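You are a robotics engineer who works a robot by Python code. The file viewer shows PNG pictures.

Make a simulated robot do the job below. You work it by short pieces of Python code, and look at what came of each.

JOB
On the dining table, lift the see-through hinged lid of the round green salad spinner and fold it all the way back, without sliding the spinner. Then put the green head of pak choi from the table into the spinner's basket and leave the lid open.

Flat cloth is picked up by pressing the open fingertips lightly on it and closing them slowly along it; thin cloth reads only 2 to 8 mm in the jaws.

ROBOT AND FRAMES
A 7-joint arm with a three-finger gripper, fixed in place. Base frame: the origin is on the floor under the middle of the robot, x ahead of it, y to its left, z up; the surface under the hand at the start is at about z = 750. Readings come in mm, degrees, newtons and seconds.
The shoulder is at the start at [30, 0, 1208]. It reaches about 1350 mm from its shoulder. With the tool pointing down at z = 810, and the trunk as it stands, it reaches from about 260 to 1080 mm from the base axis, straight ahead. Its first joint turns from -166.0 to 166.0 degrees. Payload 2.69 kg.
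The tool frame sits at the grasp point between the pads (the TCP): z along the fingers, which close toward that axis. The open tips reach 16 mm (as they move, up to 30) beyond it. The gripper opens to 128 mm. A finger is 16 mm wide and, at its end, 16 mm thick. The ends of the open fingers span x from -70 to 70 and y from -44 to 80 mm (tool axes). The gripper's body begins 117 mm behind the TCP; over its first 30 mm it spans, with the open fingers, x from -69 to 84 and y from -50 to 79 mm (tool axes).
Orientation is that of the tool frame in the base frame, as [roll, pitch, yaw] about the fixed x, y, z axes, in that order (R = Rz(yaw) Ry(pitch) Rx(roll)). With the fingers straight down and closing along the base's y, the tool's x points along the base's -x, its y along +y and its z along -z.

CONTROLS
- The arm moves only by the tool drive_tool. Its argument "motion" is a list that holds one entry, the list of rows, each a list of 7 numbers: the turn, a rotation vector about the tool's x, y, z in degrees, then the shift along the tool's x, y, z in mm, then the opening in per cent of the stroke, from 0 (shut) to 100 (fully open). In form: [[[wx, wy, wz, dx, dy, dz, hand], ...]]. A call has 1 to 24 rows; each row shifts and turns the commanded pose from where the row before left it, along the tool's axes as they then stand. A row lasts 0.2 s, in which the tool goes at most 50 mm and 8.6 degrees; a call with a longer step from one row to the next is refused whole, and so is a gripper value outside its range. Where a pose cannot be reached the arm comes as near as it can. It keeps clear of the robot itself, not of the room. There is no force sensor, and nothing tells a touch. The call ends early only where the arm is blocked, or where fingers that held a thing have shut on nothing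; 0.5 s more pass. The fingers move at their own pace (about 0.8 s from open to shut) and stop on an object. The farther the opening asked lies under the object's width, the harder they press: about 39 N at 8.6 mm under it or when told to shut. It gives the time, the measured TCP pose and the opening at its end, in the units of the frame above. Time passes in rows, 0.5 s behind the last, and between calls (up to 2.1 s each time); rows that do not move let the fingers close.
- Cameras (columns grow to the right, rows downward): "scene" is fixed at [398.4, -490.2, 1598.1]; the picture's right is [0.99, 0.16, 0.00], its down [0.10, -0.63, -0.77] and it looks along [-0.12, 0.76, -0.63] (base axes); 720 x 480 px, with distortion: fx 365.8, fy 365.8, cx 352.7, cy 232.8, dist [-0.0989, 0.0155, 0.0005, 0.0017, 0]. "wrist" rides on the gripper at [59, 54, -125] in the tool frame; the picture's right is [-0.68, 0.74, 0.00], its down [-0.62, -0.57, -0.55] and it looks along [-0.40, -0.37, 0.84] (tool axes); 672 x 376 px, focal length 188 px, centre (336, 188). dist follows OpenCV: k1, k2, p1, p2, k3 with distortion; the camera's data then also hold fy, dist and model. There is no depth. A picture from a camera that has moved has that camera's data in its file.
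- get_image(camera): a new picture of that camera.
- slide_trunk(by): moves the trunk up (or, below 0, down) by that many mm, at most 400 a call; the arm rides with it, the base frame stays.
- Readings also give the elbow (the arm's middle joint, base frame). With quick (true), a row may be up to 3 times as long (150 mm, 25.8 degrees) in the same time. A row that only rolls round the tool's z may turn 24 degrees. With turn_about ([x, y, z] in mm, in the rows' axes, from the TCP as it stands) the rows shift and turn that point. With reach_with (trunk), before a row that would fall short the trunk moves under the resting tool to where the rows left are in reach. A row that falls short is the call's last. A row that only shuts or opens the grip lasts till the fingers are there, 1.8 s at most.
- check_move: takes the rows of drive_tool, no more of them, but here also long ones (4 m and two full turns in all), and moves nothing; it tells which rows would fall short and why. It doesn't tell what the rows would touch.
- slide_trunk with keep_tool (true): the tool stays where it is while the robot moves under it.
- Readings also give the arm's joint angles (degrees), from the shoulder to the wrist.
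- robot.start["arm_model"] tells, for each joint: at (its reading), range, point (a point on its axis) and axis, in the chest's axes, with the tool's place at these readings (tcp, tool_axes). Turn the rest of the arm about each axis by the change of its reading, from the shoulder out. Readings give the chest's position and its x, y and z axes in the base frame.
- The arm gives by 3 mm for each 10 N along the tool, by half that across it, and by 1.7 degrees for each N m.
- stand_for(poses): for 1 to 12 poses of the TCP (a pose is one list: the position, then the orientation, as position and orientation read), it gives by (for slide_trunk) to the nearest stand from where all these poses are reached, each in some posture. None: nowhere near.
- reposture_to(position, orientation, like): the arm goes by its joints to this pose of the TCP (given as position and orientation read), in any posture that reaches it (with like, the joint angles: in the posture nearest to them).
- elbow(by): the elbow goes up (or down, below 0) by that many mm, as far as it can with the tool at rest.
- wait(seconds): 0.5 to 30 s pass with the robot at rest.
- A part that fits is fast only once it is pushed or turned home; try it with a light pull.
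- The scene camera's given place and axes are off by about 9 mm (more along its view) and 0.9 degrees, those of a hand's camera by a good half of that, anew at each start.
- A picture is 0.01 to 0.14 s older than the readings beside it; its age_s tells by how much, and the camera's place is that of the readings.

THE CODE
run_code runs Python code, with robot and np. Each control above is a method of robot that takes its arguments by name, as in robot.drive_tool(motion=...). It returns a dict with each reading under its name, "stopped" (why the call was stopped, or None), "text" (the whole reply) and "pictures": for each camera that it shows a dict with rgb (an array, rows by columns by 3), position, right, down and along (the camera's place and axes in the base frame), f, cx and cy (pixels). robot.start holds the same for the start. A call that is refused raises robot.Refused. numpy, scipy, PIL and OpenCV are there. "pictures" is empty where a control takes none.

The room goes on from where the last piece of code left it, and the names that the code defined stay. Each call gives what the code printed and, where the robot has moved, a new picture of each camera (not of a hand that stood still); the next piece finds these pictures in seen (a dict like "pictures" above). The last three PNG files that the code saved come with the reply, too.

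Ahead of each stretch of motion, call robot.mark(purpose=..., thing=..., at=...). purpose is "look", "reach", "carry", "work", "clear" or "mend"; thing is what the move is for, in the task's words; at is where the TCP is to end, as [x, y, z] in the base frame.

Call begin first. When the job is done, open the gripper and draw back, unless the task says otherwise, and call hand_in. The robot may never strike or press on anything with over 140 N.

Request:
begin()

```text
The code runs in /workdir/runs/start0.
time_s: 0.0
position: [497.2, 340.7, 1354.3]
orientation: [180.0, 0.0, 180.0]
width: 128.2
joint angles: [-36.1, -0.7, 8.9, 99.9, 0.0, 71.9, 36.1]
elbow: [92.2, 47.0, 1750.7]
trunk travel left (down, up): [-155.0, 195.0]
chest position: [0.1, -0.6, 1206.7]
chest axes: [[1.0, 0.0, -0.0001], [0.0, 1.0, -0.0001], [0.0001, 0.0001, 1.0]]
at 0 s; pictures: scene, wrist
```

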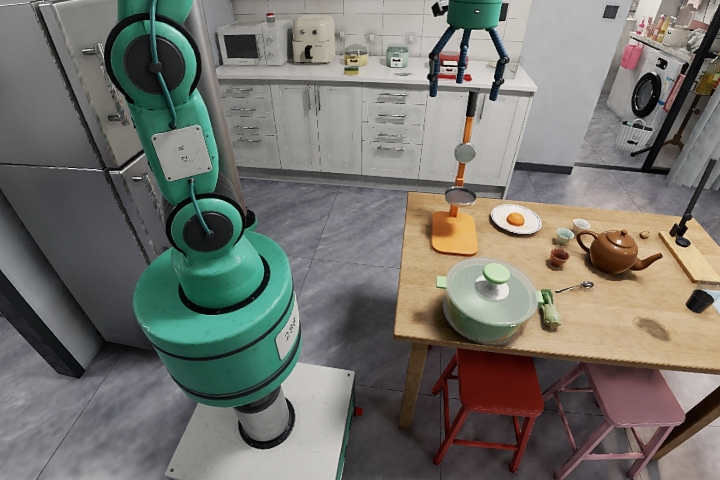

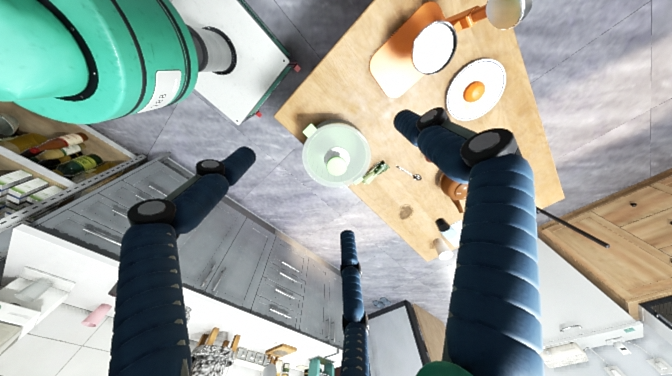

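```python
from PIL import Image
import cv2
s=robot.start
print(s.keys())
print(s['text'])
print(s['arm_model'])
for k,p in s['pictures'].items():
    print(k,{a:b for a,b in p.items() if a!='rgb'})
def crop(p,box,sc,name):
    im=Image.fromarray(p['rgb']).crop(box)
    im=im.resize((im.width*sc,im.height*sc),Image.BICUBIC); im.save(name)
crop(s['pictures']['scene'],(420,235,600,365),6,'a.png')
crop(s['pictures']['wrist'],(285,105,425,205),8,'b.png')
```

```text
dict_keys(['stopped', 'text', 'time_s', 'position', 'orientation', 'width', 'joint angles', 'elbow', 'trunk travel left (down, up)', 'chest position', 'chest axes', 'pictures', 'arm_model'])
time_s: 0.0
position: [497.2, 340.7, 1354.3]
orientation: [180.0, 0.0, 180.0]
width: 128.2
joint angles: [-36.1, -0.7, 8.9, 99.9, 0.0, 71.9, 36.1]
elbow: [92.2, 47.0, 1750.7]
trunk travel left (down, up): [-155.0, 195.0]
chest position: [0.1, -0.6, 1206.7]
chest axes: [[1.0, 0.0, -0.0001], [0.0, 1.0, -0.0001], [0.0001, 0.0001, 1.0]]
{'at': [-36.07, -0.71, 8.88, 99.92, 0.0, 71.9, 36.07], 'range': [[-164.0, 164.0], [-84.0, 118.0], [-26.0, 95.0], [2.0, 147.0], [-164.0, 164.0], [-115.0, 115.0], [-172.0, 172.0]], 'point': [[29.9, -0.1, -177.7], [29.9, -0.1, 0.3], [27.2, -2.1, 275.9], [94.8, 47.2, 542.3], [231.2, 146.5, 534.5], [497.1, 340.2, 427.0], [497.1, 340.2, 357.0]], 'axis': [[0.0001, 0.0001, -1.0], [-0.5887, 0.8083, 0.0], [-0.5887, 0.8083, 0.0], [-0.5887, 0.8083, 0.0], [0.7684, 0.5596, -0.3105], [-0.5888, 0.8083, -0.0001], [0.0001, 0.0, -1.0]], 'slides': [False, False, False, False, False, False, False], 'tcp': [497.1, 340.2, 147.0], 'tool_axes': [[-1.0, 0.0, -0.0001], [0.0, 1.0, 0.0], [0.0001, 0.0, -1.0]]}
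scene {'position': array([ 398.4, -490.2, 1598.1]), 'right': array([0.9869, 0.1616, 0.    ]), 'down': array([ 0.1025, -0.6257, -0.7733]), 'along': array([-0.125 ,  0.7631, -0.634 ]), 'f': 365.8, 'cx': 352.7, 'cy': 232.8, 'fy': 365.8, 'dist': array([-0.0989,  0.0155,  0.0005,  0.0017,  0.    ]), 'model': 'radial', 'age_s': 0.117}
wrist {'position': array([ 438.7,  396. , 1479.1]), 'right': array([ 6.765e-01,  7.364e-01, -3.000e-04]), 'down': array([ 0.6165, -0.5662,  0.5472]), 'along': array([ 0.4027, -0.3704, -0.837 ]), 'f': 187.7, 'cx': 336.0, 'cy': 188.0, 'age_s': 0.127}
at 0 s; pictures: a.png, b.png
```

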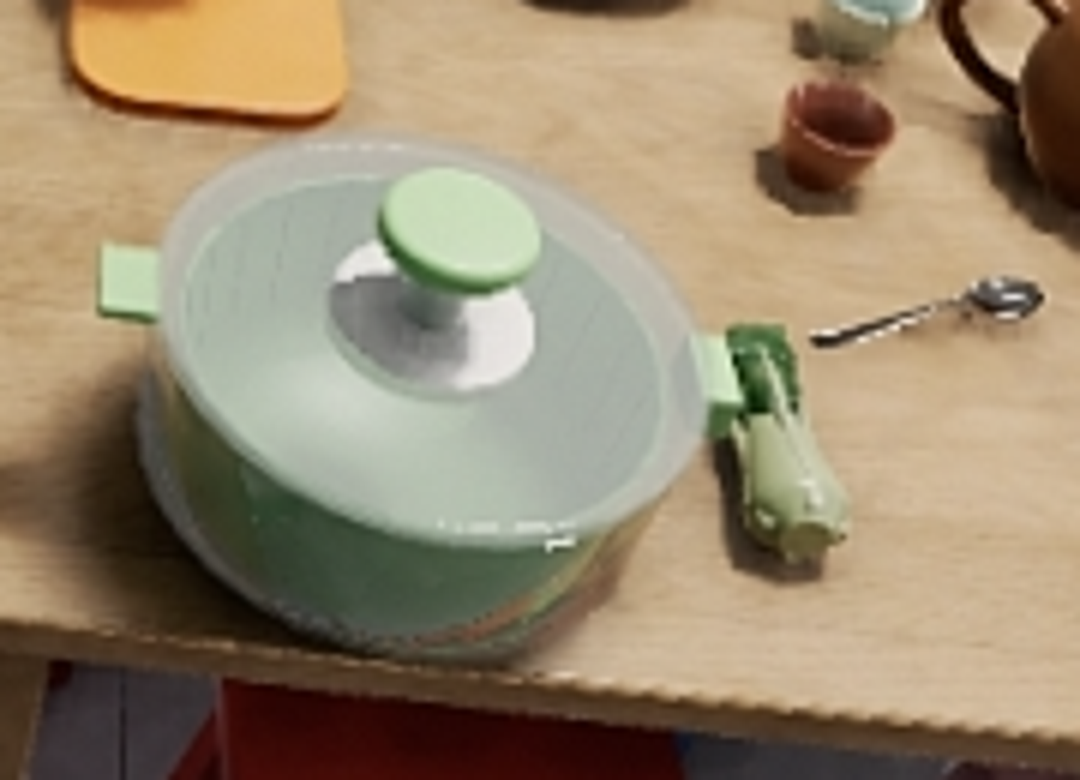

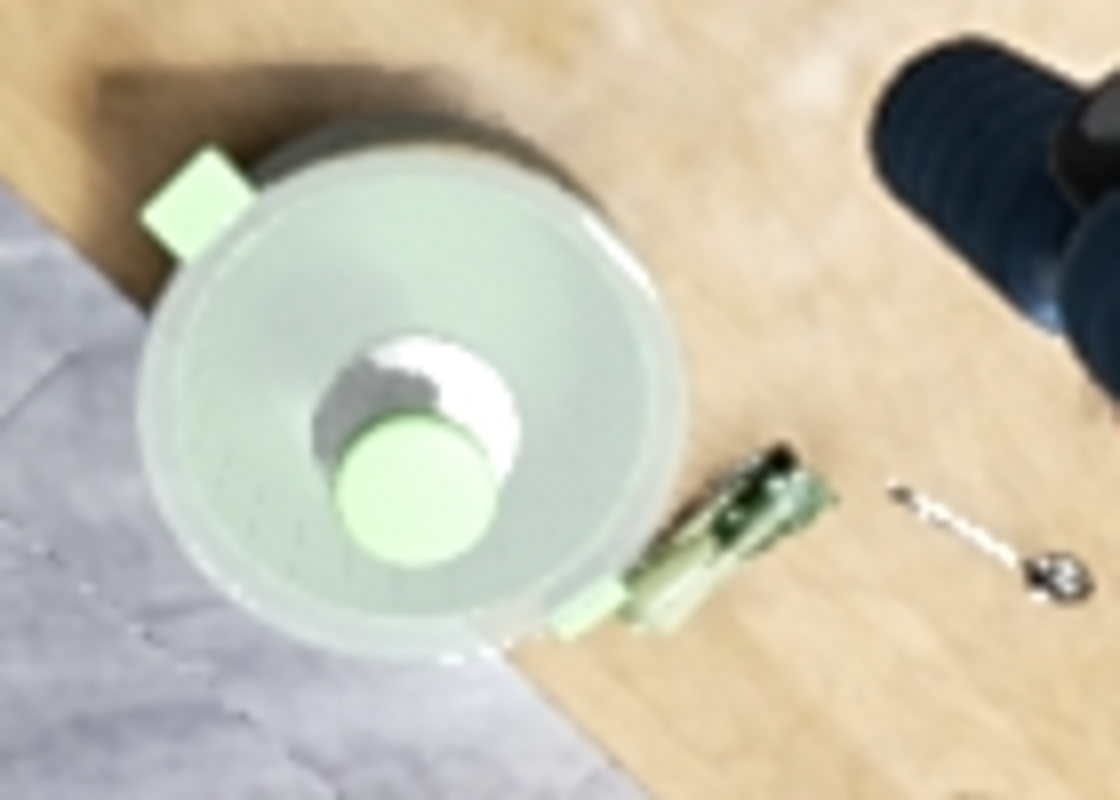

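```python
from scipy.spatial.transform import Rotation as Rot
def ray(p,u,v):
    if 'dist' in p:
        K=np.array([[p['f'],0,p['cx']],[0,p.get('fy',p['f']),p['cy']],[0,0,1]])
        x,y=cv2.undistortPoints(np.array([[[u,v]]],float),K,np.array(p['dist'],float))[0,0]
    else:
        x=(u-p['cx'])/p['f']; y=(v-p['cy'])/p['f']
    d=np.array(p['right'])*x+np.array(p['down'])*y+np.array(p['along'])
    return np.array(p['position'],float),d/np.linalg.norm(d)
def proj(p,X):
    X=np.atleast_2d(np.array(X,float))-p['position']
    c=np.stack([X@p['right'],X@p['down'],X@p['along']],1)
    K=np.array([[p['f'],0,p['cx']],[0,p.get('fy',p['f']),p['cy']],[0,0,1]])
    return cv2.projectPoints(c,np.zeros(3),np.zeros(3),K,np.array(p.get('dist',np.zeros(5)),float))[0][:,0]
def onz(p,u,v,z):
    o,d=ray(p,u,v); return o+d*(z-o[2])/d[2]
def tri(rs):
    A=np.zeros((3,3));b=np.zeros(3)
    for o,d in rs:
        M=np.eye(3)-np.outer(d,d);A+=M;b+=M@o
    X=np.linalg.solve(A,b)
    return X,[float(np.linalg.norm(np.cross(X-o,d))) for o,d in rs]
S0=s['pictures']['scene'];W0=s['pictures']['wrist']
A=lambda x,y:(420+x/6-.5,235+y/6-.5)
B=lambda x,y:(285+x/8-.5,105+y/8-.5)
np.set_printoptions(precision=1,suppress=True)
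for n,a,b in [('knob',(460,222),(415,492)),('tab c1',(103,243),(212,147)),('tab c2',(99,312),(140,215)),('disc',(432,318),(415,430)),('hinge1',(724,336),(624,598)),('hinge2',(740,400),(568,640)),('spoon end',(815,341),(897,492)),('spoon bowl',(1005,297),(1060,578)),('pak base',(808,540),(640,615)),('pak tip',(757,330),(805,470))]:
    print(n,*tri([ray(S0,*A(*a)),ray(W0,*B(*b))]))
print('corner',*tri([ray(S0,394,335),ray(W0,275,116)]))
print('egg',*tri([ray(S0,515,218),ray(W0,474,91)]))
print('mirror',*tri([ray(S0,460,196),ray(W0,433,47)]))
print('mirror2',*tri([ray(S0,464,153),ray(W0,505,10)]))
for uv in [(394,335),(408,192),(719,371),(560,356)]: print(onz(S0,*uv,750))
crop(S0,(380,0,720,300),3,'a.png')
crop(W0,(0,0,672,376),2,'b.png')
```

```text
knob [648.1 211.7 933.4] [7.988219278000373, 7.9882192780002415]
tab c1 [504.7 235.6 875.9] [7.985133090411439, 7.9851330904115025]
tab c2 [503.2 194.3 874. ] [7.585662873750183, 7.585662873750342]
disc [649.4 211.8 873.2] [9.307613777501382, 9.307613777501402]
hinge1 [782.9 224.4 867. ] [9.670172869536145, 9.670172869536282]
hinge2 [783.6 189.1 864.7] [9.026389692209385, 9.026389692209676]
spoon end [894.1 342.2 750.2] [9.751451414584604, 9.751451414584425]
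spoon bowl [1000.4  380.5  756.7] [12.377529071392647, 12.377529071392692]
pak base [850.6 196.5 766.8] [8.404075891826118, 8.404075891825888]
pak tip [841.5 315.5 778.2] [16.235917121680636, 16.23591712168062]
corner [407.7 119.  741.4] [6.8458392757658855, 6.845839275765913]
egg [822.3 693.4 766. ] [11.864680490305547, 11.86468049030573]
mirror [582.4 596.4 905.9] [10.588684031681648, 10.588684031681801]
mirror2 [ 584.6  670.4 1031.8] [4.772823079611733, 4.772823079611577]
[414.4 112.4 750. ]
[418.7 838.4 750. ]
[1299.6  110.5  750. ]
[860.4 108.3 750. ]
at 0 s; pictures: a.png, b.png
```

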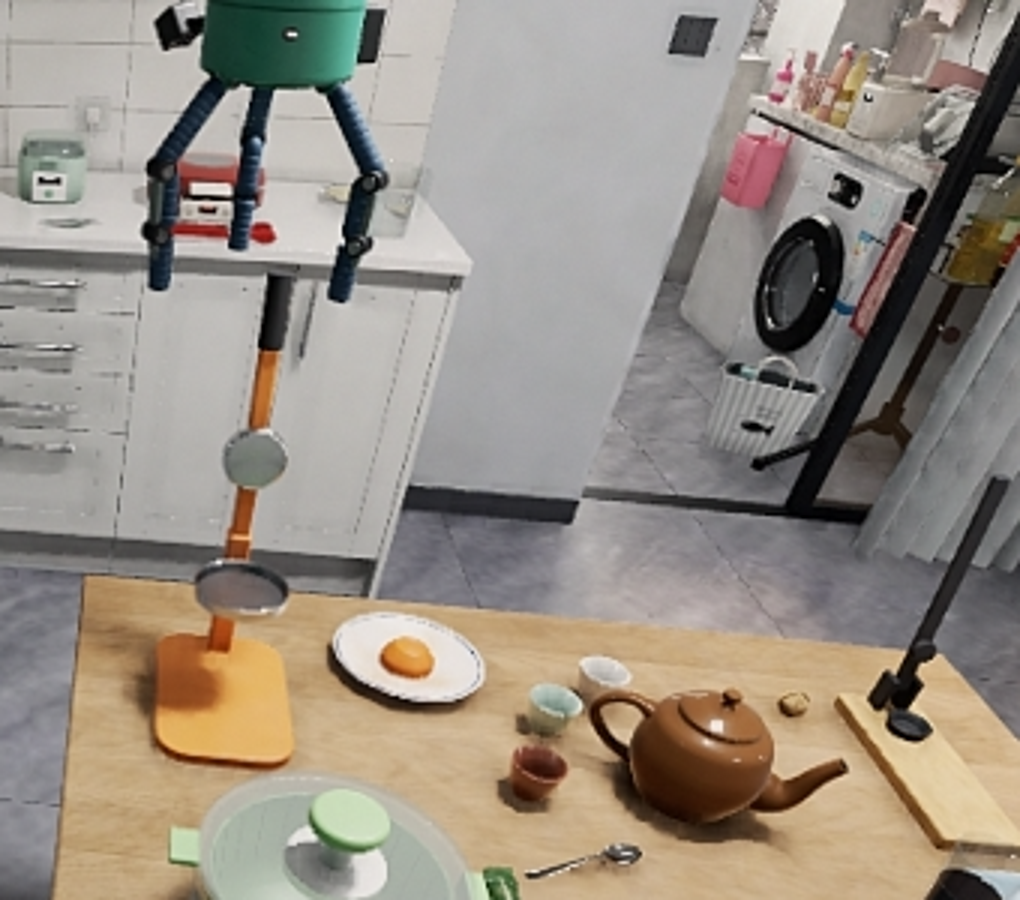

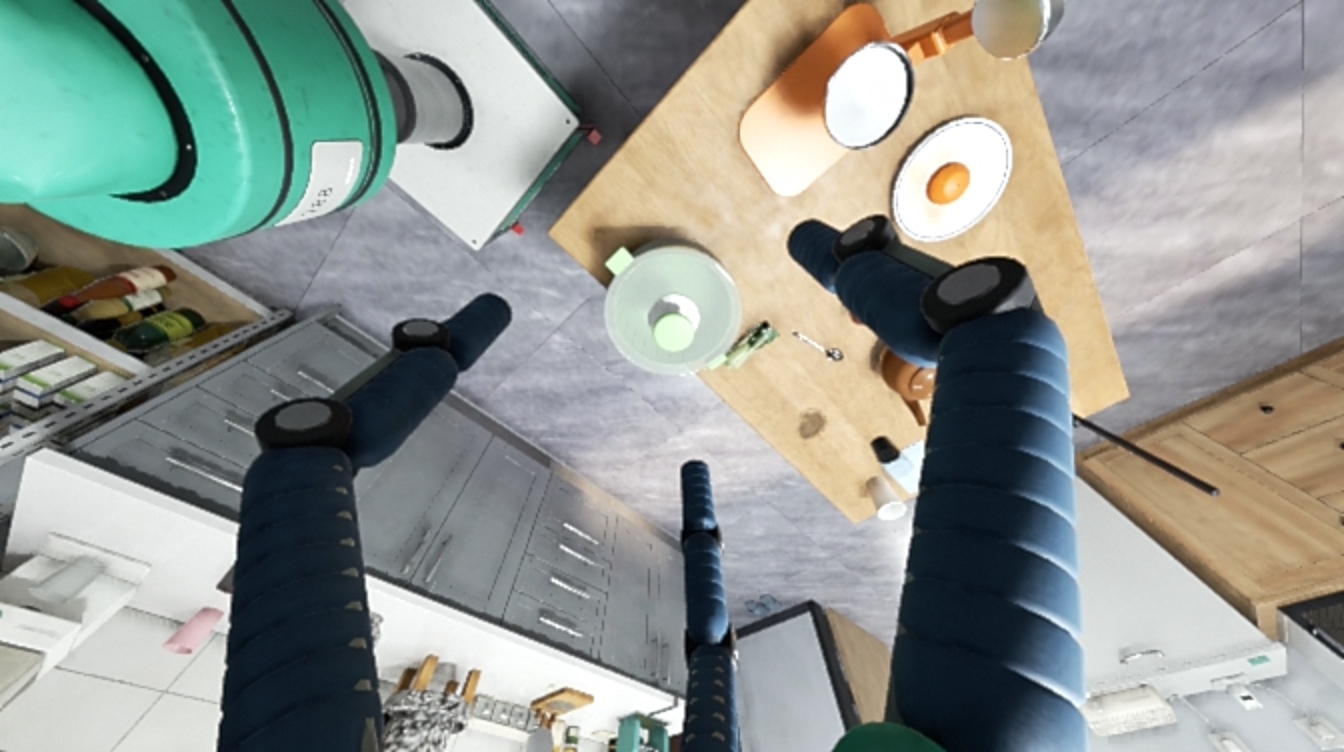

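```python
from scipy.spatial.transform import Slerp
def R_of(o): return Rot.from_euler('xyz',o,degrees=True).as_matrix()
def eul(R): return Rot.from_matrix(R).as_euler('xyz',degrees=True)
def unit(v): v=np.array(v,float); return v/np.linalg.norm(v)
def rv(ax,deg): return Rot.from_rotvec(unit(ax)*np.radians(deg)).as_matrix()
FA=np.radians([210,90,330])  # finger 0 is opposite the camera
def frame(zdir,f0):
    z=unit(zdir); f=unit(np.array(f0,float)-z*(np.array(f0,float)@z))
    M=np.stack([f,np.cross(z,f),z],1)
    return M@rv([0,0,1],-210)
def dirv(az,el): 
    az,el=np.radians([az,el]); return np.array([np.cos(el)*np.cos(az),np.cos(el)*np.sin(az),-np.sin(el)])
def rows_of(p0,R0,path):
    rows=[];p,R=p0,R0
    for q,Q,w in path:
        rows.append([*np.degrees(Rot.from_matrix(R.T@Q).as_rotvec()),*(R.T@(q-p)),float(np.clip(w/1.28,0,100))]);p,R=q,Q
    return [[float(x) for x in r] for r in rows]
cp=np.array(s['position'],float);cR=R_of(s['orientation'])
H=np.array([778,207,866.]);T0=np.array([510,200,875.])
for az in (45,60):
    path=[]
    R1=frame(dirv(az,15),[0,0,-1])
    path.append((T0-90*R1[:,2],R1,40))
    for th in range(0,131,10):
        Q=rv([0,1,0],th)
        path.append((H+Q@(T0-H),Q@frame(dirv(az,15-25*th/110),[0,0,-1]),40))
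    r=robot.check_move(motion=[rows_of(cp,cR,path)]);print(az,r['text'])
for zd in [(-.57,0,-.82),(-.5,.3,-.8),(-.45,.5,-.74),(-.5,-.3,-.8),(-.35,-.5,-.8),(-.64,.3,-.7),(-.5,.6,-.6)]:
    R=frame(zd,[-1,0,0])
    print(zd,robot.stand_for(poses=[[847,240,785,*map(float,eul(R))]])['text'])
```

```text
45 every row is in reach
60 every row is in reach
(-0.57, 0, -0.82) by: -100.0
(-0.5, 0.3, -0.8) by: -100.0
(-0.45, 0.5, -0.74) by: -100.0
(-0.5, -0.3, -0.8) by: None
(-0.35, -0.5, -0.8) by: -100.0
(-0.64, 0.3, -0.7) by: None
(-0.5, 0.6, -0.6) by: -100.0
at 0 s; pictures: scene, wrist
```

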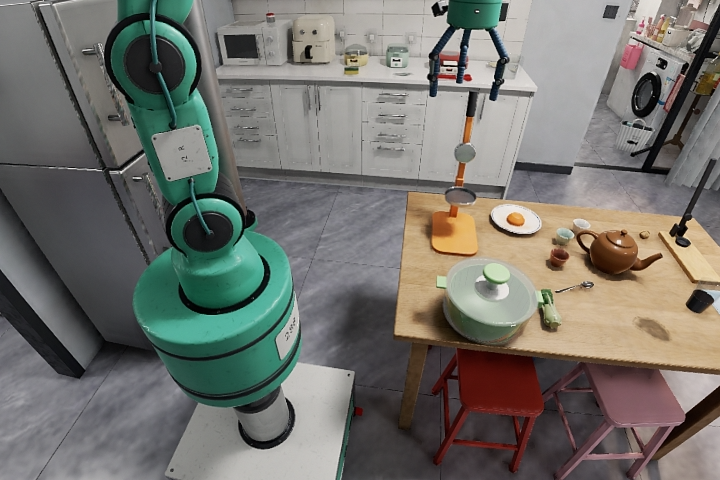

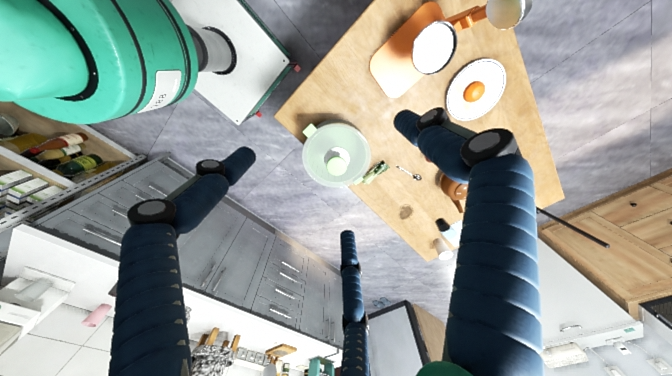

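```python
from scipy.optimize import least_squares
am=s['arm_model'];q0=np.array(am['at']);PT=np.array(am['point']);AX=np.array(am['axis']);RG=np.array(am['range'])
def fk(q,cz=1206.7):
    R=np.eye(3);t=np.zeros(3);pts=[]
    for i in range(7):
        pts.append(R@PT[i]+t)
        Q=rv(AX[i],q[i]-q0[i]); t=R@(PT[i]-Q@PT[i])+t; R=R@Q
    off=np.array([0,0,cz])
    return R@np.array(am['tcp'])+t+off,R@np.array(am['tool_axes']).T,np.array(pts)+off
def ik(p,R,qi,cz=1206.7):
    def f(q):
        a,b,_=fk(q,cz)
        return np.r_[a-p,300*Rot.from_matrix(R.T@b).as_rotvec(),0.02*(q-qi)]
    r=least_squares(f,np.clip(qi,RG[:,0]+.01,RG[:,1]-.01),bounds=(RG[:,0],RG[:,1]))
    return r.x,np.linalg.norm(r.fun[:6])
def seg(p0,R0,w0,p1,R1,w1,n):
    sl=Slerp([0,1],Rot.from_matrix([R0,R1]))
    return [(p0+(p1-p0)*t,sl(t).as_matrix(),w0+(w1-w0)*t) for t in np.arange(1,n+1)/n]
az=60
R1=frame(dirv(az,15),[0,0,-1])
path=seg(cp,cR,128,T0-90*R1[:,2],R1,40,8)
for th in range(0,131,20):
    Q=rv([0,1,0],th);path.append((H+Q@(T0-H),Q@frame(dirv(az,15-25*th/110),[0,0,-1]),40))
q=q0.copy()
for p,R,w in path:
    q,e=ik(p,R,q);print(p,q,round(e,1),fk(q)[2][5])
def hand_spheres(w):
    r=w/2+8;zt=30-14*(w/128)**2;L=[]
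    for a in FA:
        u=np.array([np.cos(a),np.sin(a),0])
        for z in np.linspace(zt-8,zt-72,9): L.append([*(u*r+[0,0,z]),8 if z>zt-28 else 11])
        for t in np.linspace(0,1,6): L.append([*(u*(r+(30-r)*t)+[0,0,(zt-72)*(1-t)-117*t]),10])
    for z in np.arange(-130,-330,-20):
        for a in np.radians(np.arange(0,360,30)): L.append([38*np.cos(a),38*np.sin(a),z,14])
    for z in(-135,-160): L.append([-55,0,z,20])
    L.append([59,54,-135,26])
    return np.array(L)
def dcyl(P,c,r,z0,z1):
    a=np.hypot(P[:,0]-c[0],P[:,1]-c[1])-r;b=np.maximum(z0-P[:,2],P[:,2]-z1)
    return np.hypot(np.maximum(a,0),np.maximum(b,0))+np.minimum(np.maximum(a,b),0)
def clear0(p,R,w,th):
    L=hand_spheres(w);P=L[:,:3]@R.T+p;Pl=(P-H)@rv([0,1,0],th)+H
    return np.array([(dcyl(P,(648,212),122,750,868)-L[:,3]).min(),(dcyl(P,(770,208),22,840,870)-L[:,3]).min(),(dcyl(Pl,(648,212),124,862,875)-L[:,3]).min(),(dcyl(Pl,(648,212),33,870,935)-L[:,3]).min(),(P[:,2]-L[:,3]-750).min()])
for zd in [(-.42,0,-.9),(-.57,0,-.82),(-.5,.3,-.8),(-.45,.5,-.74),(-.3,.6,-.74),(-.35,-.5,-.8),(-.25,-.4,-.88),(-.5,.6,-.6)]:
    print(zd,[clear0(np.array([847,240,790]),frame(zd,[-1,0,0]),85,th) for th in (105,120,135)])
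```

```text
[ 493.4  313.7 1297.3] [-29.3  -4.4  12.3 107.2  11.   61.9  33.8] 0.0 [ 502.3  264.6 1572.8]
[ 489.5  286.7 1240.3] [-22.   -7.2  16.7 113.8  24.7  53.3  26.8] 0.0 [ 498.8  189.3 1502.6]
[ 485.7  259.7 1183.3] [-14.4  -9.   22.9 118.7  41.8  47.7  14.7] 0.0 [ 486.8  117.6 1424.6]
[ 481.9  232.7 1126.3] [ -6.8 -10.   31.8 121.   60.5  46.7  -0.7] 0.0 [ 466.8   52.2 1339.8]
[ 478.   205.7 1069.3] [  0.6  -9.2  42.  120.8  77.2  50.5 -15.2] 0.0 [ 439.7   -4.7 1250. ]
[ 474.2  178.7 1012.3] [  7.7  -5.2  51.9 118.4  89.4  57.8 -26.3] 0.0 [ 406.9  -51.3 1157.2]
[470.4 151.7 955.3] [ 14.2   2.1  60.6 113.8  97.2  66.8 -33.5] 0.0 [ 370.1  -86.4 1063.4]
[466.5 124.7 898.3] [ 20.   11.9  67.8 107.  101.8  76.3 -36.9] 0.0 [ 331.3 -109.5  970.7]
[510. 200. 875.] [  5.7  15.4  68.2 102.  115.6  77.4 -35.3] 0.0 [374.8 -34.2 947.4]
[529.2 200.  966.1] [  5.7   7.7  55.4 112.2 107.9  68.7  -7. ] 0.0 [ 417.2  -38.5 1060.9]
[ 578.5  200.  1045.2] [  5.1   6.1  42.7 113.7  96.8  63.2  26.3] 0.0 [ 490.3  -41.2 1156.7]
[ 651.8  200.  1102.6] [  4.3  10.6  32.4 107.8  85.1  62.1  59.8] 0.0 [ 587.6  -42.4 1227.1]
[ 740.3  200.  1131.5] [ 3.6 19.7 24.3 97.  74.9 64.6 90.7] 0.0 [ 700.7  -42.1 1266.4]
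[ 833.4  200.  1128.4] [  2.9  32.4  17.4  83.   66.5  69.6 118.7] 0.0 [ 820.4  -40.3 1271.5]
[ 919.8  200.  1093.6] [  2.3  48.1  10.6  66.1  59.9  77.  144.7] 0.0 [ 936.6  -37.  1241.8]
(-0.42, 0, -0.9) [array([ 19.2,  20.1,  25.9, -21.8,   7. ]), array([ 19.2,  20.1,   7.4, -46.9,   7. ]), array([ 19.2,  20.1, -25.9, -42.1,   7. ])]
(-0.57, 0, -0.82) [array([21.1, 21.7, 33.1,  0.5,  4.6]), array([ 21.1,  21.7,  30.3, -27.4,   4.6]), array([ 21.1,  21.7,  -5.1, -42.5,   4.6])]
(-0.5, 0.3, -0.8) [array([19.3, 15.8, 31.4, 12. , -8.1]), array([ 19.3,  15.8,  29.4, -16.7,  -8.1]), array([ 19.3,  15.8, -14.2, -41.5,  -8.1])]
(-0.45, 0.5, -0.74) [array([ 18.6,  14.2,  32.4,  20. , -13.6]), array([ 18.6,  14.2,  30.3,  -9.7, -13.6]), array([ 18.6,  14.2,  -8.7, -26.3, -13.6])]
(-0.3, 0.6, -0.74) [array([ 18.7,   9.7,  28.4,  15.5, -13.2]), array([ 18.7,   9.7,  10.2,  -7.8, -13.2]), array([ 18.7,   9.7, -19. , -19.7, -13.2])]
(-0.35, -0.5, -0.8) [array([ 19.1,  33.3,  24.4,  42.1, -11.2]), array([ 19.1,  33.3,   0.4,  21.8, -11.2]), array([ 19.1,  33.3, -24.1,  14.8, -11.2])]
(-0.25, -0.4, -0.88) [array([18.6, 28.9,  8.9, 19.5, -5.8]), array([ 18.6,  28.9, -18.1,   8.4,  -5.8]), array([ 18.6,  28.9, -20.2,   2.5,  -5.8])]
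(-0.5, 0.6, -0.6) [array([ 18.7,  18.3,  40.5,  42.4, -17.6]), array([ 18.7,  18.3,  38. ,  13.4, -17.6]), array([ 18.7,  18.3,  25.1,  -8.8, -17.6])]
at 0 s; pictures: none, as the robot has not moved
```

```python
for dz in (0,-80,-140):
    print('dz',dz)
    for zd in [(-.42,0,-.9),(-.57,0,-.82),(-.45,.5,-.74),(-.35,-.5,-.8),(-.25,-.4,-.88),(-.4,-.3,-.87),(-.5,.6,-.6)]:
        q,e=ik(np.array([847,255,785.]),frame(zd,[-1,0,0]),np.array([-15,60,20,50,0,70,100.]),1206.7+dz);print('  ',zd,q,round(e,1))
q=q0.copy()
for p,R,w in path[2:]:
    q,e=ik(p,R,q,1066.7);print(p,q,round(e,1))
```

```text
dz 0
   (-0.42, 0, -0.9) [-15.3  67.3  15.3  43.8   6.5  77.9 162.5] 0.0
   (-0.57, 0, -0.82) [-14.6  78.5   8.   33.9   8.3  93.5 162.6] 0.0
   (-0.45, 0.5, -0.74) [ -7.   68.3  16.3  46.1  34.1  79.1 132.9] 0.0
   (-0.35, -0.5, -0.8) [-22.5  77.9  30.    2.  -19.1 103.6 172. ] 44.7
   (-0.25, -0.4, -0.88) [-21.5  61.2  50.3   2.  -14.7  90.1 172. ] 34.5
   (-0.4, -0.3, -0.87) [-19.7  68.3  41.3   2.   -8.1  97.2 172. ] 15.7
   (-0.5, 0.6, -0.6) [ -5.   74.4  13.7  41.6  40.7  87.7 126.2] 0.0
dz -80
   (-0.42, 0, -0.9) [-15.3  61.2  15.2  47.    6.5  80.9 162.9] 0.0
   (-0.57, 0, -0.82) [-14.6  71.3   9.2  37.8   8.3  95.5 162.9] 0.0
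   (-0.45, 0.5, -0.74) [ -7.   61.7  16.4  49.9  33.9  81.3 134.4] 0.0
   (-0.35, -0.5, -0.8) [-22.7  67.1  38.2   2.  -19.5 105.5 172. ] 39.7
   (-0.25, -0.4, -0.88) [-21.7  53.5  54.2   2.  -15.1  93.8 172. ] 29.6
   (-0.4, -0.3, -0.87) [-19.8  60.5  45.6   2.   -8.4 100.7 172. ] 13.1
   (-0.5, 0.6, -0.6) [ -5.   66.9  14.6  46.2  40.7  89.2 127.5] 0.0
dz -140
   (-0.42, 0, -0.9) [-15.3  57.4  14.6  48.5   6.4  83.8 163.2] 0.0
   (-0.57, 0, -0.82) [-14.6  67.    9.1  39.7   8.4  98.  163.3] 0.0
   (-0.45, 0.5, -0.74) [ -7.   57.5  16.   52.   33.7  83.4 135.9] 0.0
   (-0.35, -0.5, -0.8) [-22.8  61.4  41.3   2.  -19.9 107.9 172. ] 34.7
   (-0.25, -0.4, -0.88) [-21.9  48.8  55.7   2.  -15.5  96.9 172. ] 25.3
   (-0.4, -0.3, -0.87) [-19.8  55.8  47.2   2.   -8.6 103.7 172. ] 10.7
   (-0.5, 0.6, -0.6) [ -5.   62.3  14.5  48.7  40.7  90.8 128.9] 0.0
[ 485.7  259.7 1183.3] [-14.4 -12.2  14.1 114.5  34.5  60.5  27. ] 0.0
[ 481.9  232.7 1126.3] [ -6.8 -14.3  19.7 120.8  49.6  56.3  16.7] 0.0
[ 478.   205.7 1069.3] [  0.6 -14.8  27.  125.1  65.5  55.8   4.2] 0.0
[ 474.2  178.7 1012.3] [  7.7 -13.2  35.6 127.1  79.8  59.3  -8. ] 0.0
[470.4 151.7 955.3] [ 14.2  -8.9  45.  126.5  91.   65.8 -18.3] 0.0
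[466.5 124.7 898.3] [ 19.9  -1.8  54.3 123.2  98.9  74.3 -25.6] 0.0
[510. 200. 875.] [  5.6   1.7  56.  118.2 113.3  73.3 -26.1] 0.0
[529.2 200.  966.1] [  5.7  -3.4  41.6 123.8 102.3  65.2   7.1] 0.0
[ 578.5  200.  1045.2] [  5.1  -2.4  30.  120.7  89.5  62.4  42.4] 0.0
[ 651.8  200.  1102.6] [  4.3   4.2  21.7 111.4  78.3  64.1  74.8] 0.0
[ 740.3  200.  1131.5] [  3.6  14.6  15.5  98.6  69.7  68.3 103.4] 0.0
[ 833.4  200.  1128.4] [  2.9  27.9  10.1  83.5  63.2  74.3 129.3] 0.0
[ 919.8  200.  1093.6] [  2.3  43.7   4.9  66.3  58.3  82.1 153.4] 0.0
at 0 s; pictures: none, as the robot has not moved
```

```python
cw=128.
views=[('s',S0),('w',W0)]
def dense(way,n=60):
    out=[(cp,cR,cw)]
    for p,R,w in way: out+=seg(*out[-1],np.array(p,float),R,w,n)
    return out
def timed(d,v=40,om=7.5,ramp=2.0):
    c=[0]
    for a,b in zip(d[:-1],d[1:]):
        c.append(c[-1]+max(np.linalg.norm(b[0]-a[0])/v,np.degrees(Rot.from_matrix(a[1].T@b[1]).magnitude())/om,1e-6))
    c=np.array(c);n=int(np.ceil(c[-1]+ramp))
    sp=np.minimum(1,np.minimum(np.arange(n)+.5,n-np.arange(n)-.5)/ramp);u=np.cumsum(sp)/sp.sum()*c[-1];u=np.minimum(u,c[-1])
    sl=Slerp(c,Rot.from_matrix([x[1] for x in d]));P=np.array([x[0] for x in d]);Wd=[x[2] for x in d]
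    return [(np.array([np.interp(t,c,P[:,i]) for i in range(3)]),sl(t).as_matrix(),float(np.interp(t,c,Wd))) for t in u]
def run(path,**kw):
    global cp,cR,cw,last
    r=robot.drive_tool(motion=[rows_of(cp,cR,path)],**kw);last=r
    cp,cR,cw=path[-1]
    print(r['text']);print('rows',len(path),'cmd',cp,eul(cR),'err',np.array(r['position'])-cp,np.degrees(Rot.from_matrix(cR.T@R_of(r['orientation'])).as_rotvec()))
    return r
R1=frame(dirv(60,15),[0,0,-1]);Ppre=T0-90*R1[:,2]
full=seg(cp,cR,128,Ppre,R1,60,20)
mid=full[11]
pth=timed(dense([mid]))
print(robot.check_move(motion=[rows_of(cp,cR,pth)])['text'])
robot.mark(purpose='reach',thing='tab of the salad spinner lid',at=[510,200,875])
r=run(pth)
```

```text
every row is in reach
time_s: 2.6
position: [477.7, 211.7, 1081.4]
orientation: [139.3, -28.0, 142.3]
width: 88.0
joint angles: [-0.8, -7.7, 37.6, 122.4, 74.9, 49.3, -13.7]
elbow: [165.3, 1.6, 1698.0]
joints allow a turn about the tool's z of: [190.0, -180.0]
trunk travel left (down, up): [-155.0, 195.0]
chest position: [0.1, -0.6, 1206.7]
chest axes: [[1.0, 0.0, -0.0001], [0.0, 1.0, 0.0], [0.0001, 0.0, 1.0]]
rows 11 cmd [ 478.8  211.1 1080.7] [139.3 -28.  142.2] err [-1.1  0.6  0.7] [ 0.   0.1 -0.1]
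at 3 s; pictures: scene, wrist
```

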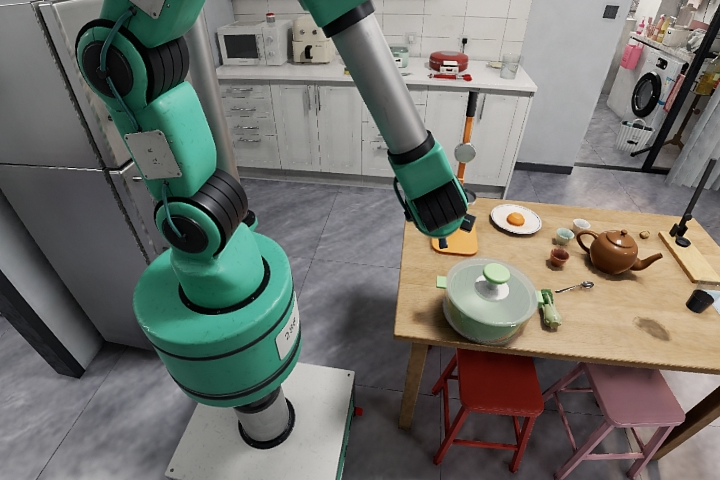

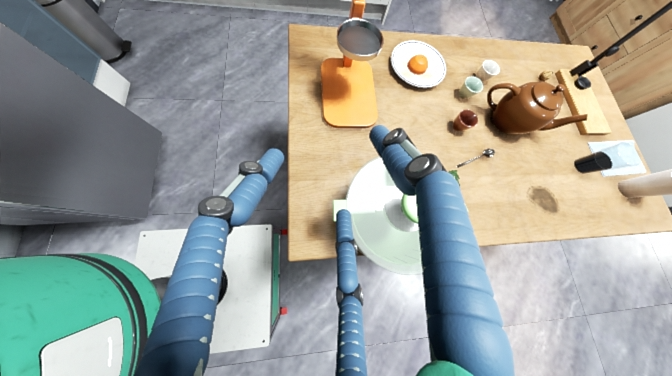

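```python
W1=seen['wrist'];S1=seen['scene']
crop(W1,(310,140,490,290),6,'a.png')
crop(W1,(270,0,672,280),3,'b.png')
print(proj(W1,[[504.7,235.6,875.9],[503.2,194.3,874],[648,212,933],[408,119,745]]))
```

```text
[[337.3 201. ]
 [337.8 223.3]
 [428.2 205.2]
 [293.3 261.8]]
at 3 s; pictures: a.png, b.png
```

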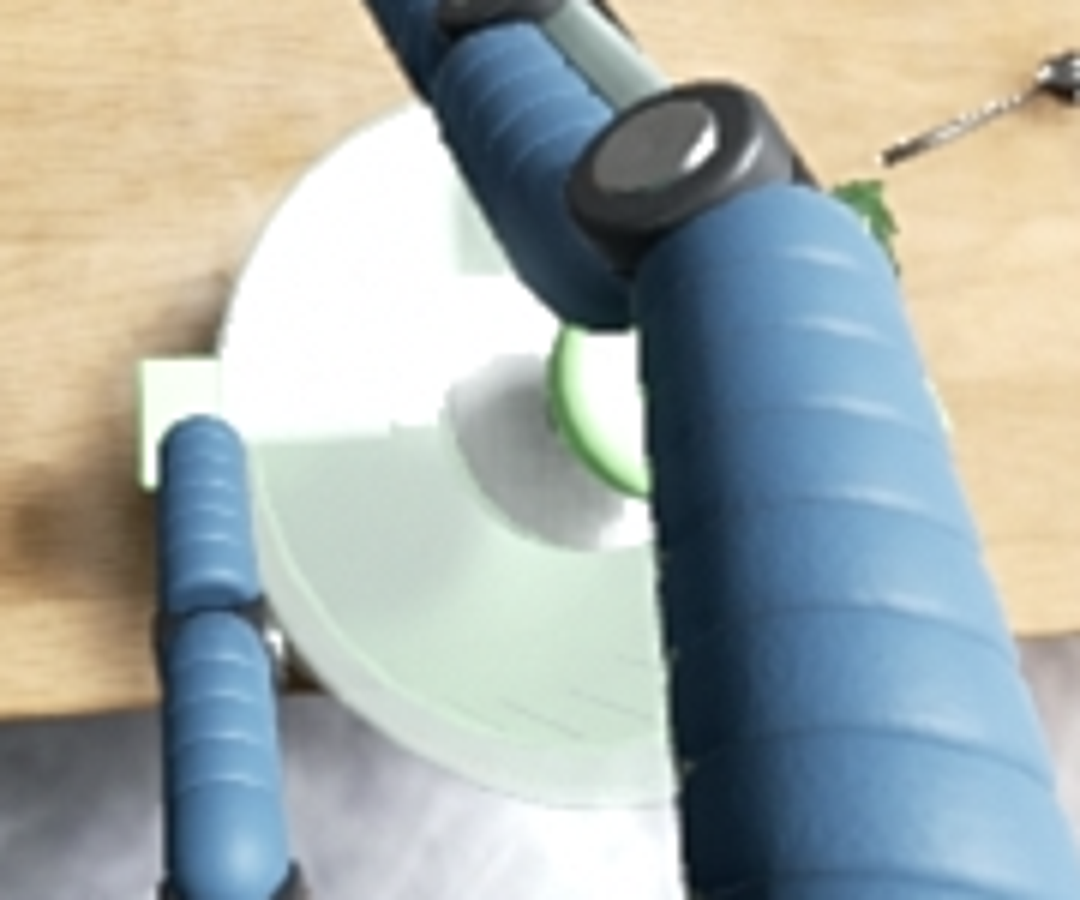

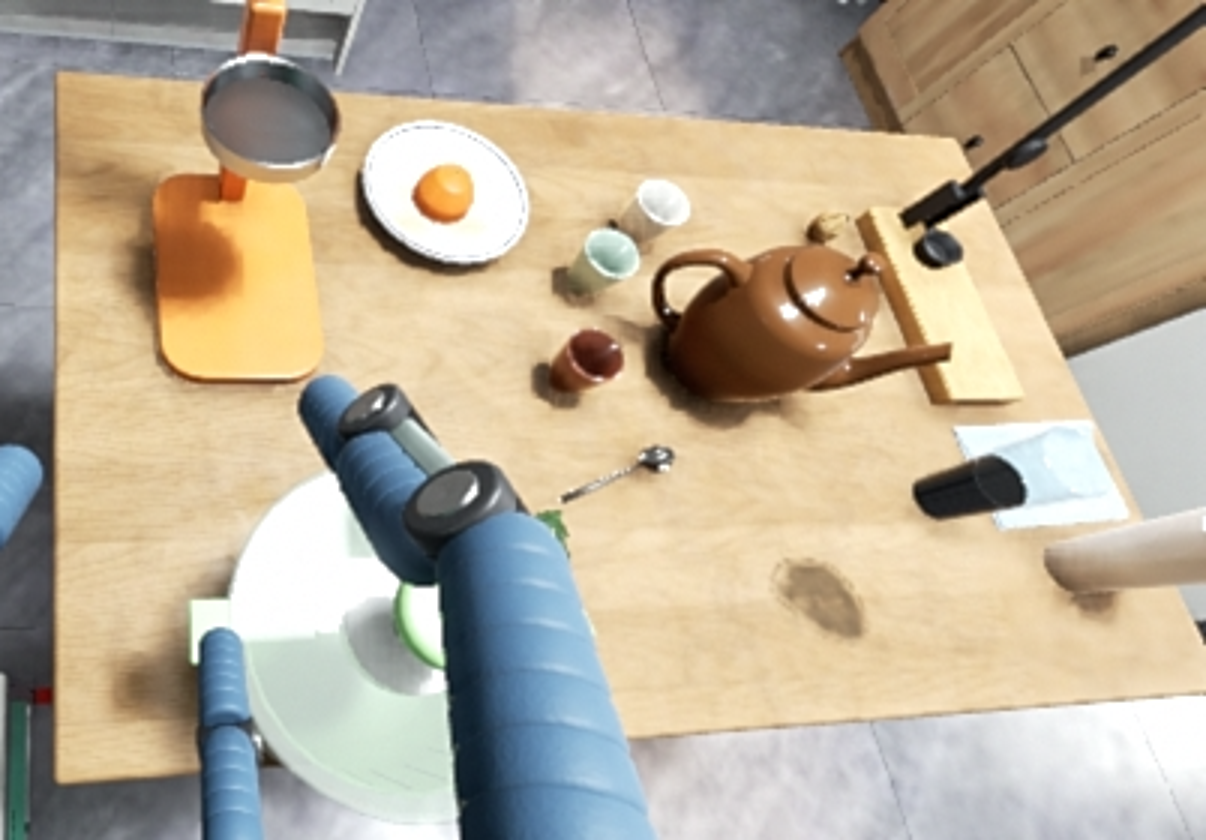

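```python
poses={'W0':(np.array(s['position']),R_of(s['orientation'])),'W1':(np.array(r['position']),R_of(r['orientation']))}
T0=np.array([503,202,875.]);Ppre=T0-85*R1[:,2]
r=run(timed(dense([(Ppre,R1,64)])))
```

```text
time_s: 4.8
position: [461.4, 131.4, 896.6]
orientation: [118.3, -56.7, 125.7]
width: 64.4
joint angles: [19.2, 15.0, 64.3, 110.0, 103.2, 76.8, -39.4]
elbow: [358.7, -113.0, 1478.7]
joints allow a turn about the tool's z of: [220.0, -140.0]
trunk travel left (down, up): [-155.0, 195.0]
chest position: [-0.2, 0.4, 1206.9]
chest axes: [[1.0, 0.0, -0.0001], [0.0, 1.0, 0.0], [0.0001, 0.0, 1.0]]
rows 8 cmd [461.9 130.9 897. ] [118.2 -56.8 125.9] err [-0.5  0.5 -0.4] [-0.  -0.1 -0. ]
at 5 s; pictures: scene, wrist
```

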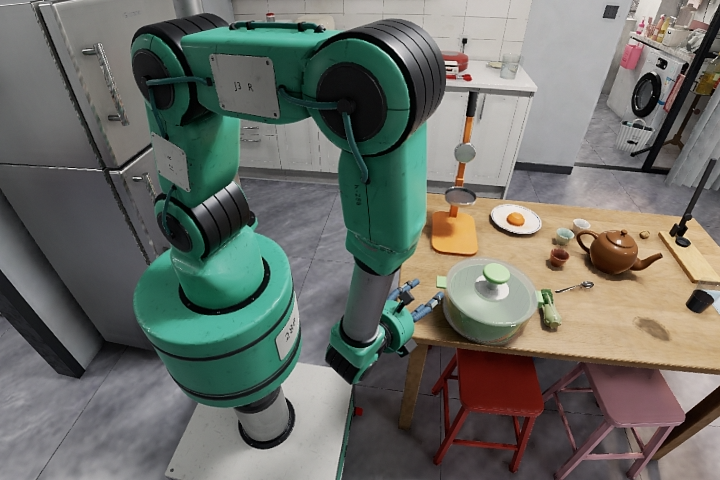

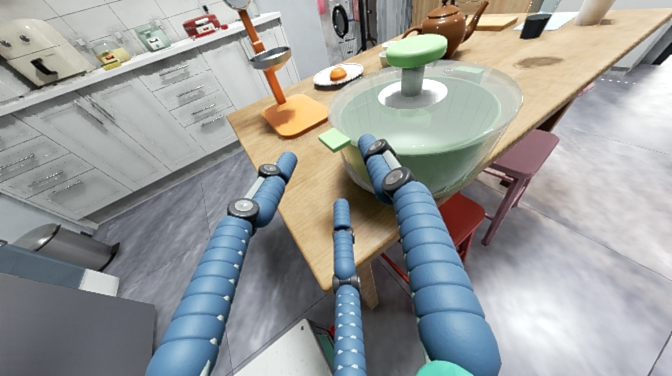

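```python
W2=seen['wrist'];S2=seen['scene'];poses['W2']=(np.array(r['position']),R_of(r['orientation']))
crop(W2,(300,20,540,210),5,'a.png')
crop(W2,(265,105,395,235),8,'b.png')
crop(S2,(370,255,480,365),9,'c.png')
```

```text
at 5 s; pictures: a.png, b.png, c.png
```

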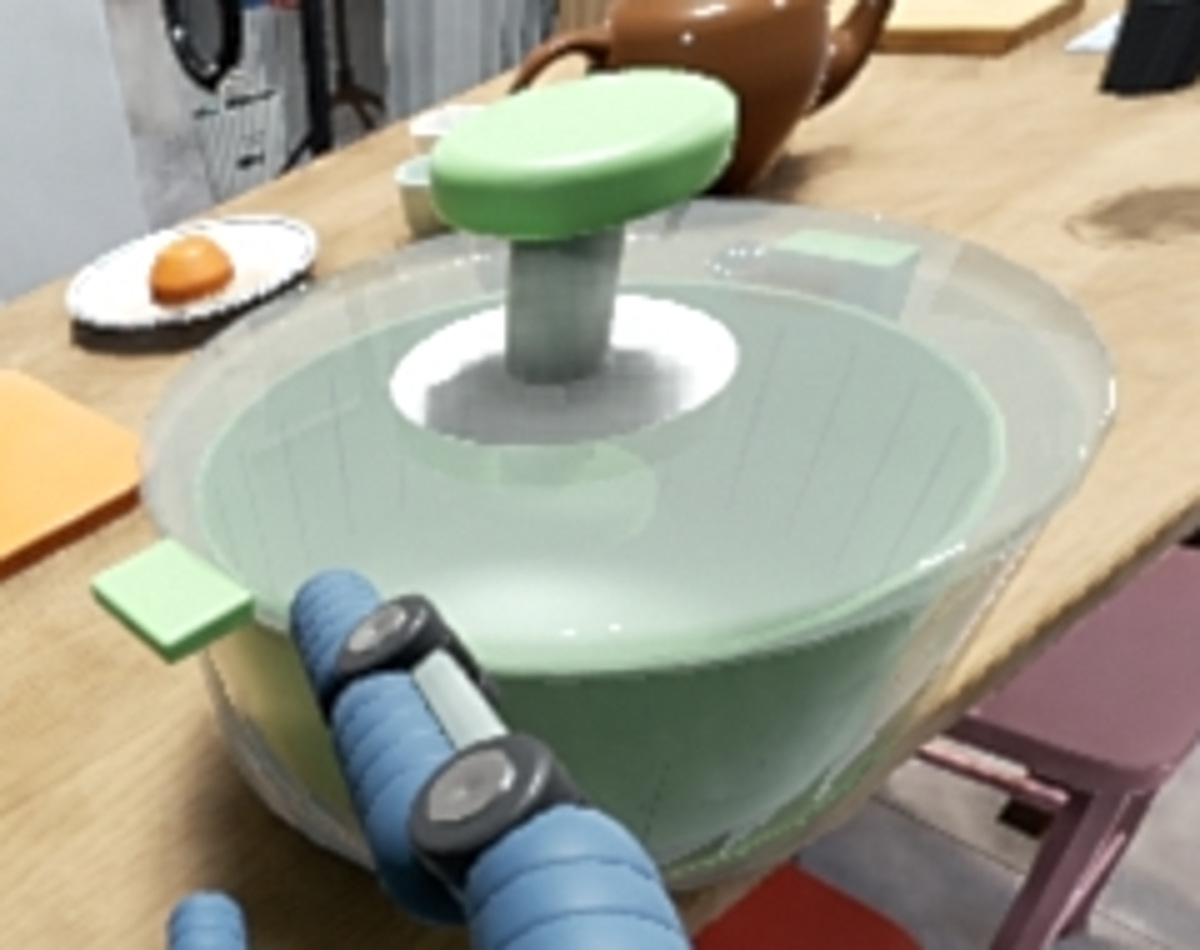

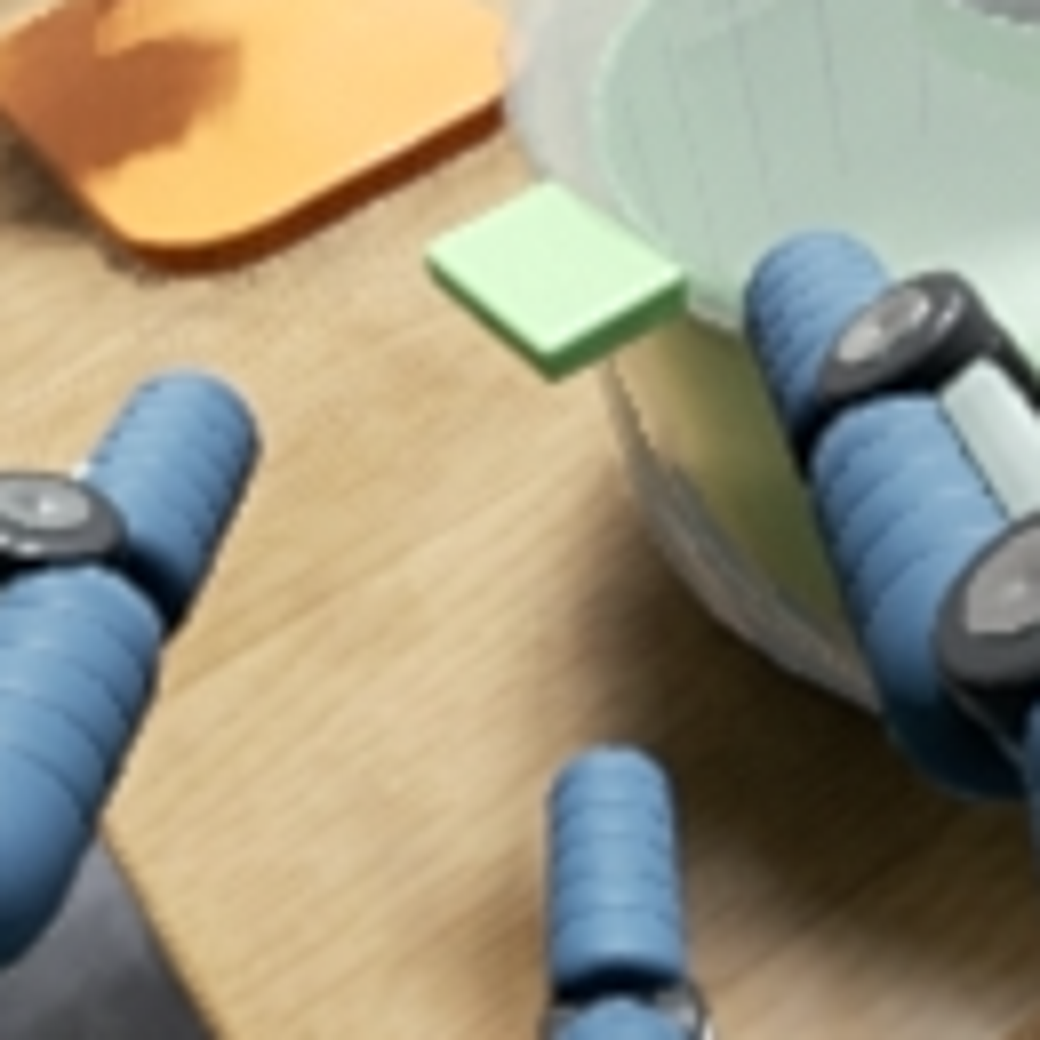

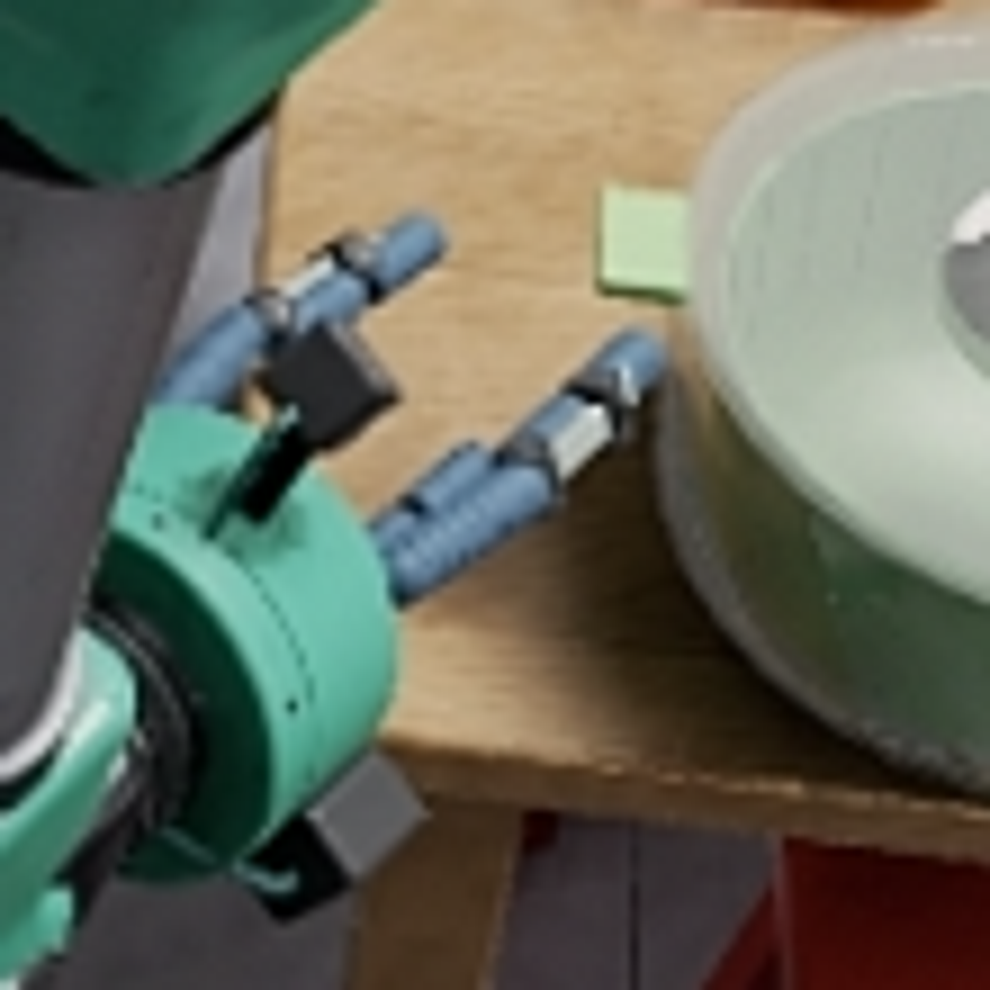

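```python
def C(o,sc): return lambda x,y:(o[0]+x/sc-.5,o[1]+y/sc-.5)
A0=C((420,235),6);B0=C((285,105),8);A0b=C((380,0),3);B0b=C((0,0),2);A1=C((310,140),6);B1=C((270,0),3);A2=C((300,20),5);B2=C((265,105),8);C2=C((370,255),9)
cams={'S':S0,'W0':W0,'W1':W1,'W2':W2}
obs={
'tab1':{'S':C2(604,185),'W0':B0(212,146),'W1':A1(140,359),'W2':B2(424,253)},
'tab2':{'S':C2(598,282),'W0':B0(139,215),'W1':A1(143,489),'W2':B2(550,353)},
'tab3':{'W2':B2(553,181),'S':C2(692,192),'W1':A1(221,357)},
'knob':{'S':A0(461,222),'W0':B0(415,494),'W2':A2(590,118)},
'disc':{'S':A0(432,314),'W0':B0(415,430),'W2':A2(560,360)},
'spoon':{'S':A0(812,342),'W0':B0(893,490),'W1':A1(882,162)},
'spoonb':{'S':A0(1005,297),'W0':B0(1060,578),'W1':B1(657,459)},
'c1':{'S':(394,334.5),'W0':B0b(549,233),'W1':B1(56,783),'W2':(325,291)},
'c2':{'S':A0b(84,575),'W1':B1(57,71),'W2':(226,116)},
'c3':{'W0':B0b(1128,398),'W1':B1(957,139),'S':A0b(940,652)},
'orange':{'S':A0b(407,656),'W0':B0b(948,182),'W1':B1(444,193),'W2':A2(191,270)},
'press':{'S':A0b(242,585),'W0':B0b(869,94),'W1':B1(270,110),'W2':(269.5,56)},
'stain':{'S':(652.5,328),'W0':B0b(811,423),'W1':B1(818,597),'W2':(539,62)},
'cup':{'S':A0(838,116),'W1':B1(595,355)},
'potknob':{'S':A0b(732,696),'W1':B1(871,264)},
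'h1':{'S':A0(724,336),'W0':B0(626,598),'W2':A2(812,229)},
'h2':{'S':A0(741,402),'W0':B0(568,642),'W2':A2(921,247)},
}
tips=[('W0','W0',128,[B0b(695,473),B0b(812,243),B0b(488,315)]),('S','W0',128,[A0b(340,291),A0b(239,240),A0b(160,279)]),
('W1','W1',88,[B1(220,648),B1(328,402),B1(15,472)]),('W2','W2',64.4,[B2(612,805),B2(817,300),B2(188,440)]),('S','W2',64.4,[C2(470,468),C2(638,358),C2(418,240)])]
def corr(p,x):
    M=np.stack([p['right'],p['down'],p['along']],1);M2=M@Rot.from_rotvec(np.radians(x[3:6])).as_matrix()
    q=dict(p);q['position']=p['position']+M@x[:3];q['right'],q['down'],q['along']=M2.T;return q
def BA():
    names=list(obs)
    X0=np.array([tri([ray(cams[c],*uv) for c,uv in obs[n].items()])[0] for n in names])
    def f(x,det=False):
        cc={k:corr(p,x[:6] if k[0]=='S' else x[6:12]) for k,p in cams.items()}
        res=[x[:3]/7,x[3:6]/.6,x[6:9]/3.5,x[9:12]/.35,[(x[12]-8)/2,(x[13]-16)/6,(x[14]-19)/6,x[15]/2]]
        for n,X in zip(names,x[16:].reshape(-1,3)):
            for c,uv in obs[n].items():
                e=(proj(cc[c],X)[0]-uv)/.6;res.append(e)
                if det and np.abs(e).max()>2:print('  big',n,c,e*.6)
        for c,pn,w,uvs in tips:
            p,R=poses[pn];z={128:x[12],88:x[13],64.4:x[14]}[w];rr=w/2+8+x[15]
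            for a,uv in zip(FA,uvs):
                e=(proj(cc[c],p+R@[rr*np.cos(a),rr*np.sin(a),z])[0]-uv)/(.7 if c=='S' else 1.2);res.append(e)
                if det:print(c,pn,e)
        return np.concatenate(res)
    o=least_squares(f,np.r_[np.zeros(12),8,16,19,0,X0.ravel()],loss='soft_l1');f(o.x,True)
    return o.x[:16],dict(zip(names,o.x[16:].reshape(-1,3)))
xo,PTS=BA();print(np.round(xo,2).tolist())
for k,v in PTS.items():print(k,v)
cs=lambda p:corr(p,xo[:6]);cwr=lambda p:corr(p,xo[6:12])
zt=PTS['tab2'][2]
print([onz(cwr(W2),*B2(*uv),zt) for uv in [(424,253),(550,353),(686,276),(553,181)]])
```

```text
big stain W1 [2.  0.4]
W0 W0 [-0.1  0.5]
W0 W0 [-0.   0.2]
W0 W0 [ 0.8 -1. ]
S W0 [-0.  -0.4]
S W0 [ 0.5 -0.2]
S W0 [0.1 0.1]
W1 W1 [ 0.1 -0. ]
W1 W1 [ 1.1 -0.2]
W1 W1 [-1.6 -0.8]
W2 W2 [-0.6  0. ]
W2 W2 [-0.   1.1]
W2 W2 [-0.  -0.1]
S W2 [ 0.6 -0.4]
S W2 [-0.6 -0.1]
S W2 [0.4 0.3]
[6.26, -2.0, -1.17, 0.03, -0.99, 0.35, 1.9, 0.99, -4.57, -0.24, 0.27, -0.22, 8.35, 17.86, 21.13, -0.19]
tab1 [500.4 236.6 874.3]
tab2 [499.2 195.2 876.3]
tab3 [526.2 236.3 874.8]
knob [645.6 212.3 934.7]
disc [645.3 213.8 878.7]
spoon [885.6 344.8 748.3]
spoonb [994.  384.7 756. ]
c1 [401.7 117.2 745.3]
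c2 [396.9 862.  739.3]
c3 [1588.8  853.8  747.1]
orange [813.7 696.1 764.8]
press [576.1 602.9 906.3]
stain [1144.2  236.8  749.5]
cup [916.8 477.6 791.9]
potknob [1095.   500.6  891. ]
h1 [779.8 228.8 865.1]
h2 [780.2 193.2 864.2]
[array([499.3, 233.4, 876.3]), array([499.5, 195.2, 876.3]), array([523.9, 194.8, 876.3]), array([524.9, 233.7, 876.3])]
at 5 s; pictures: none, as the robot has not moved
```

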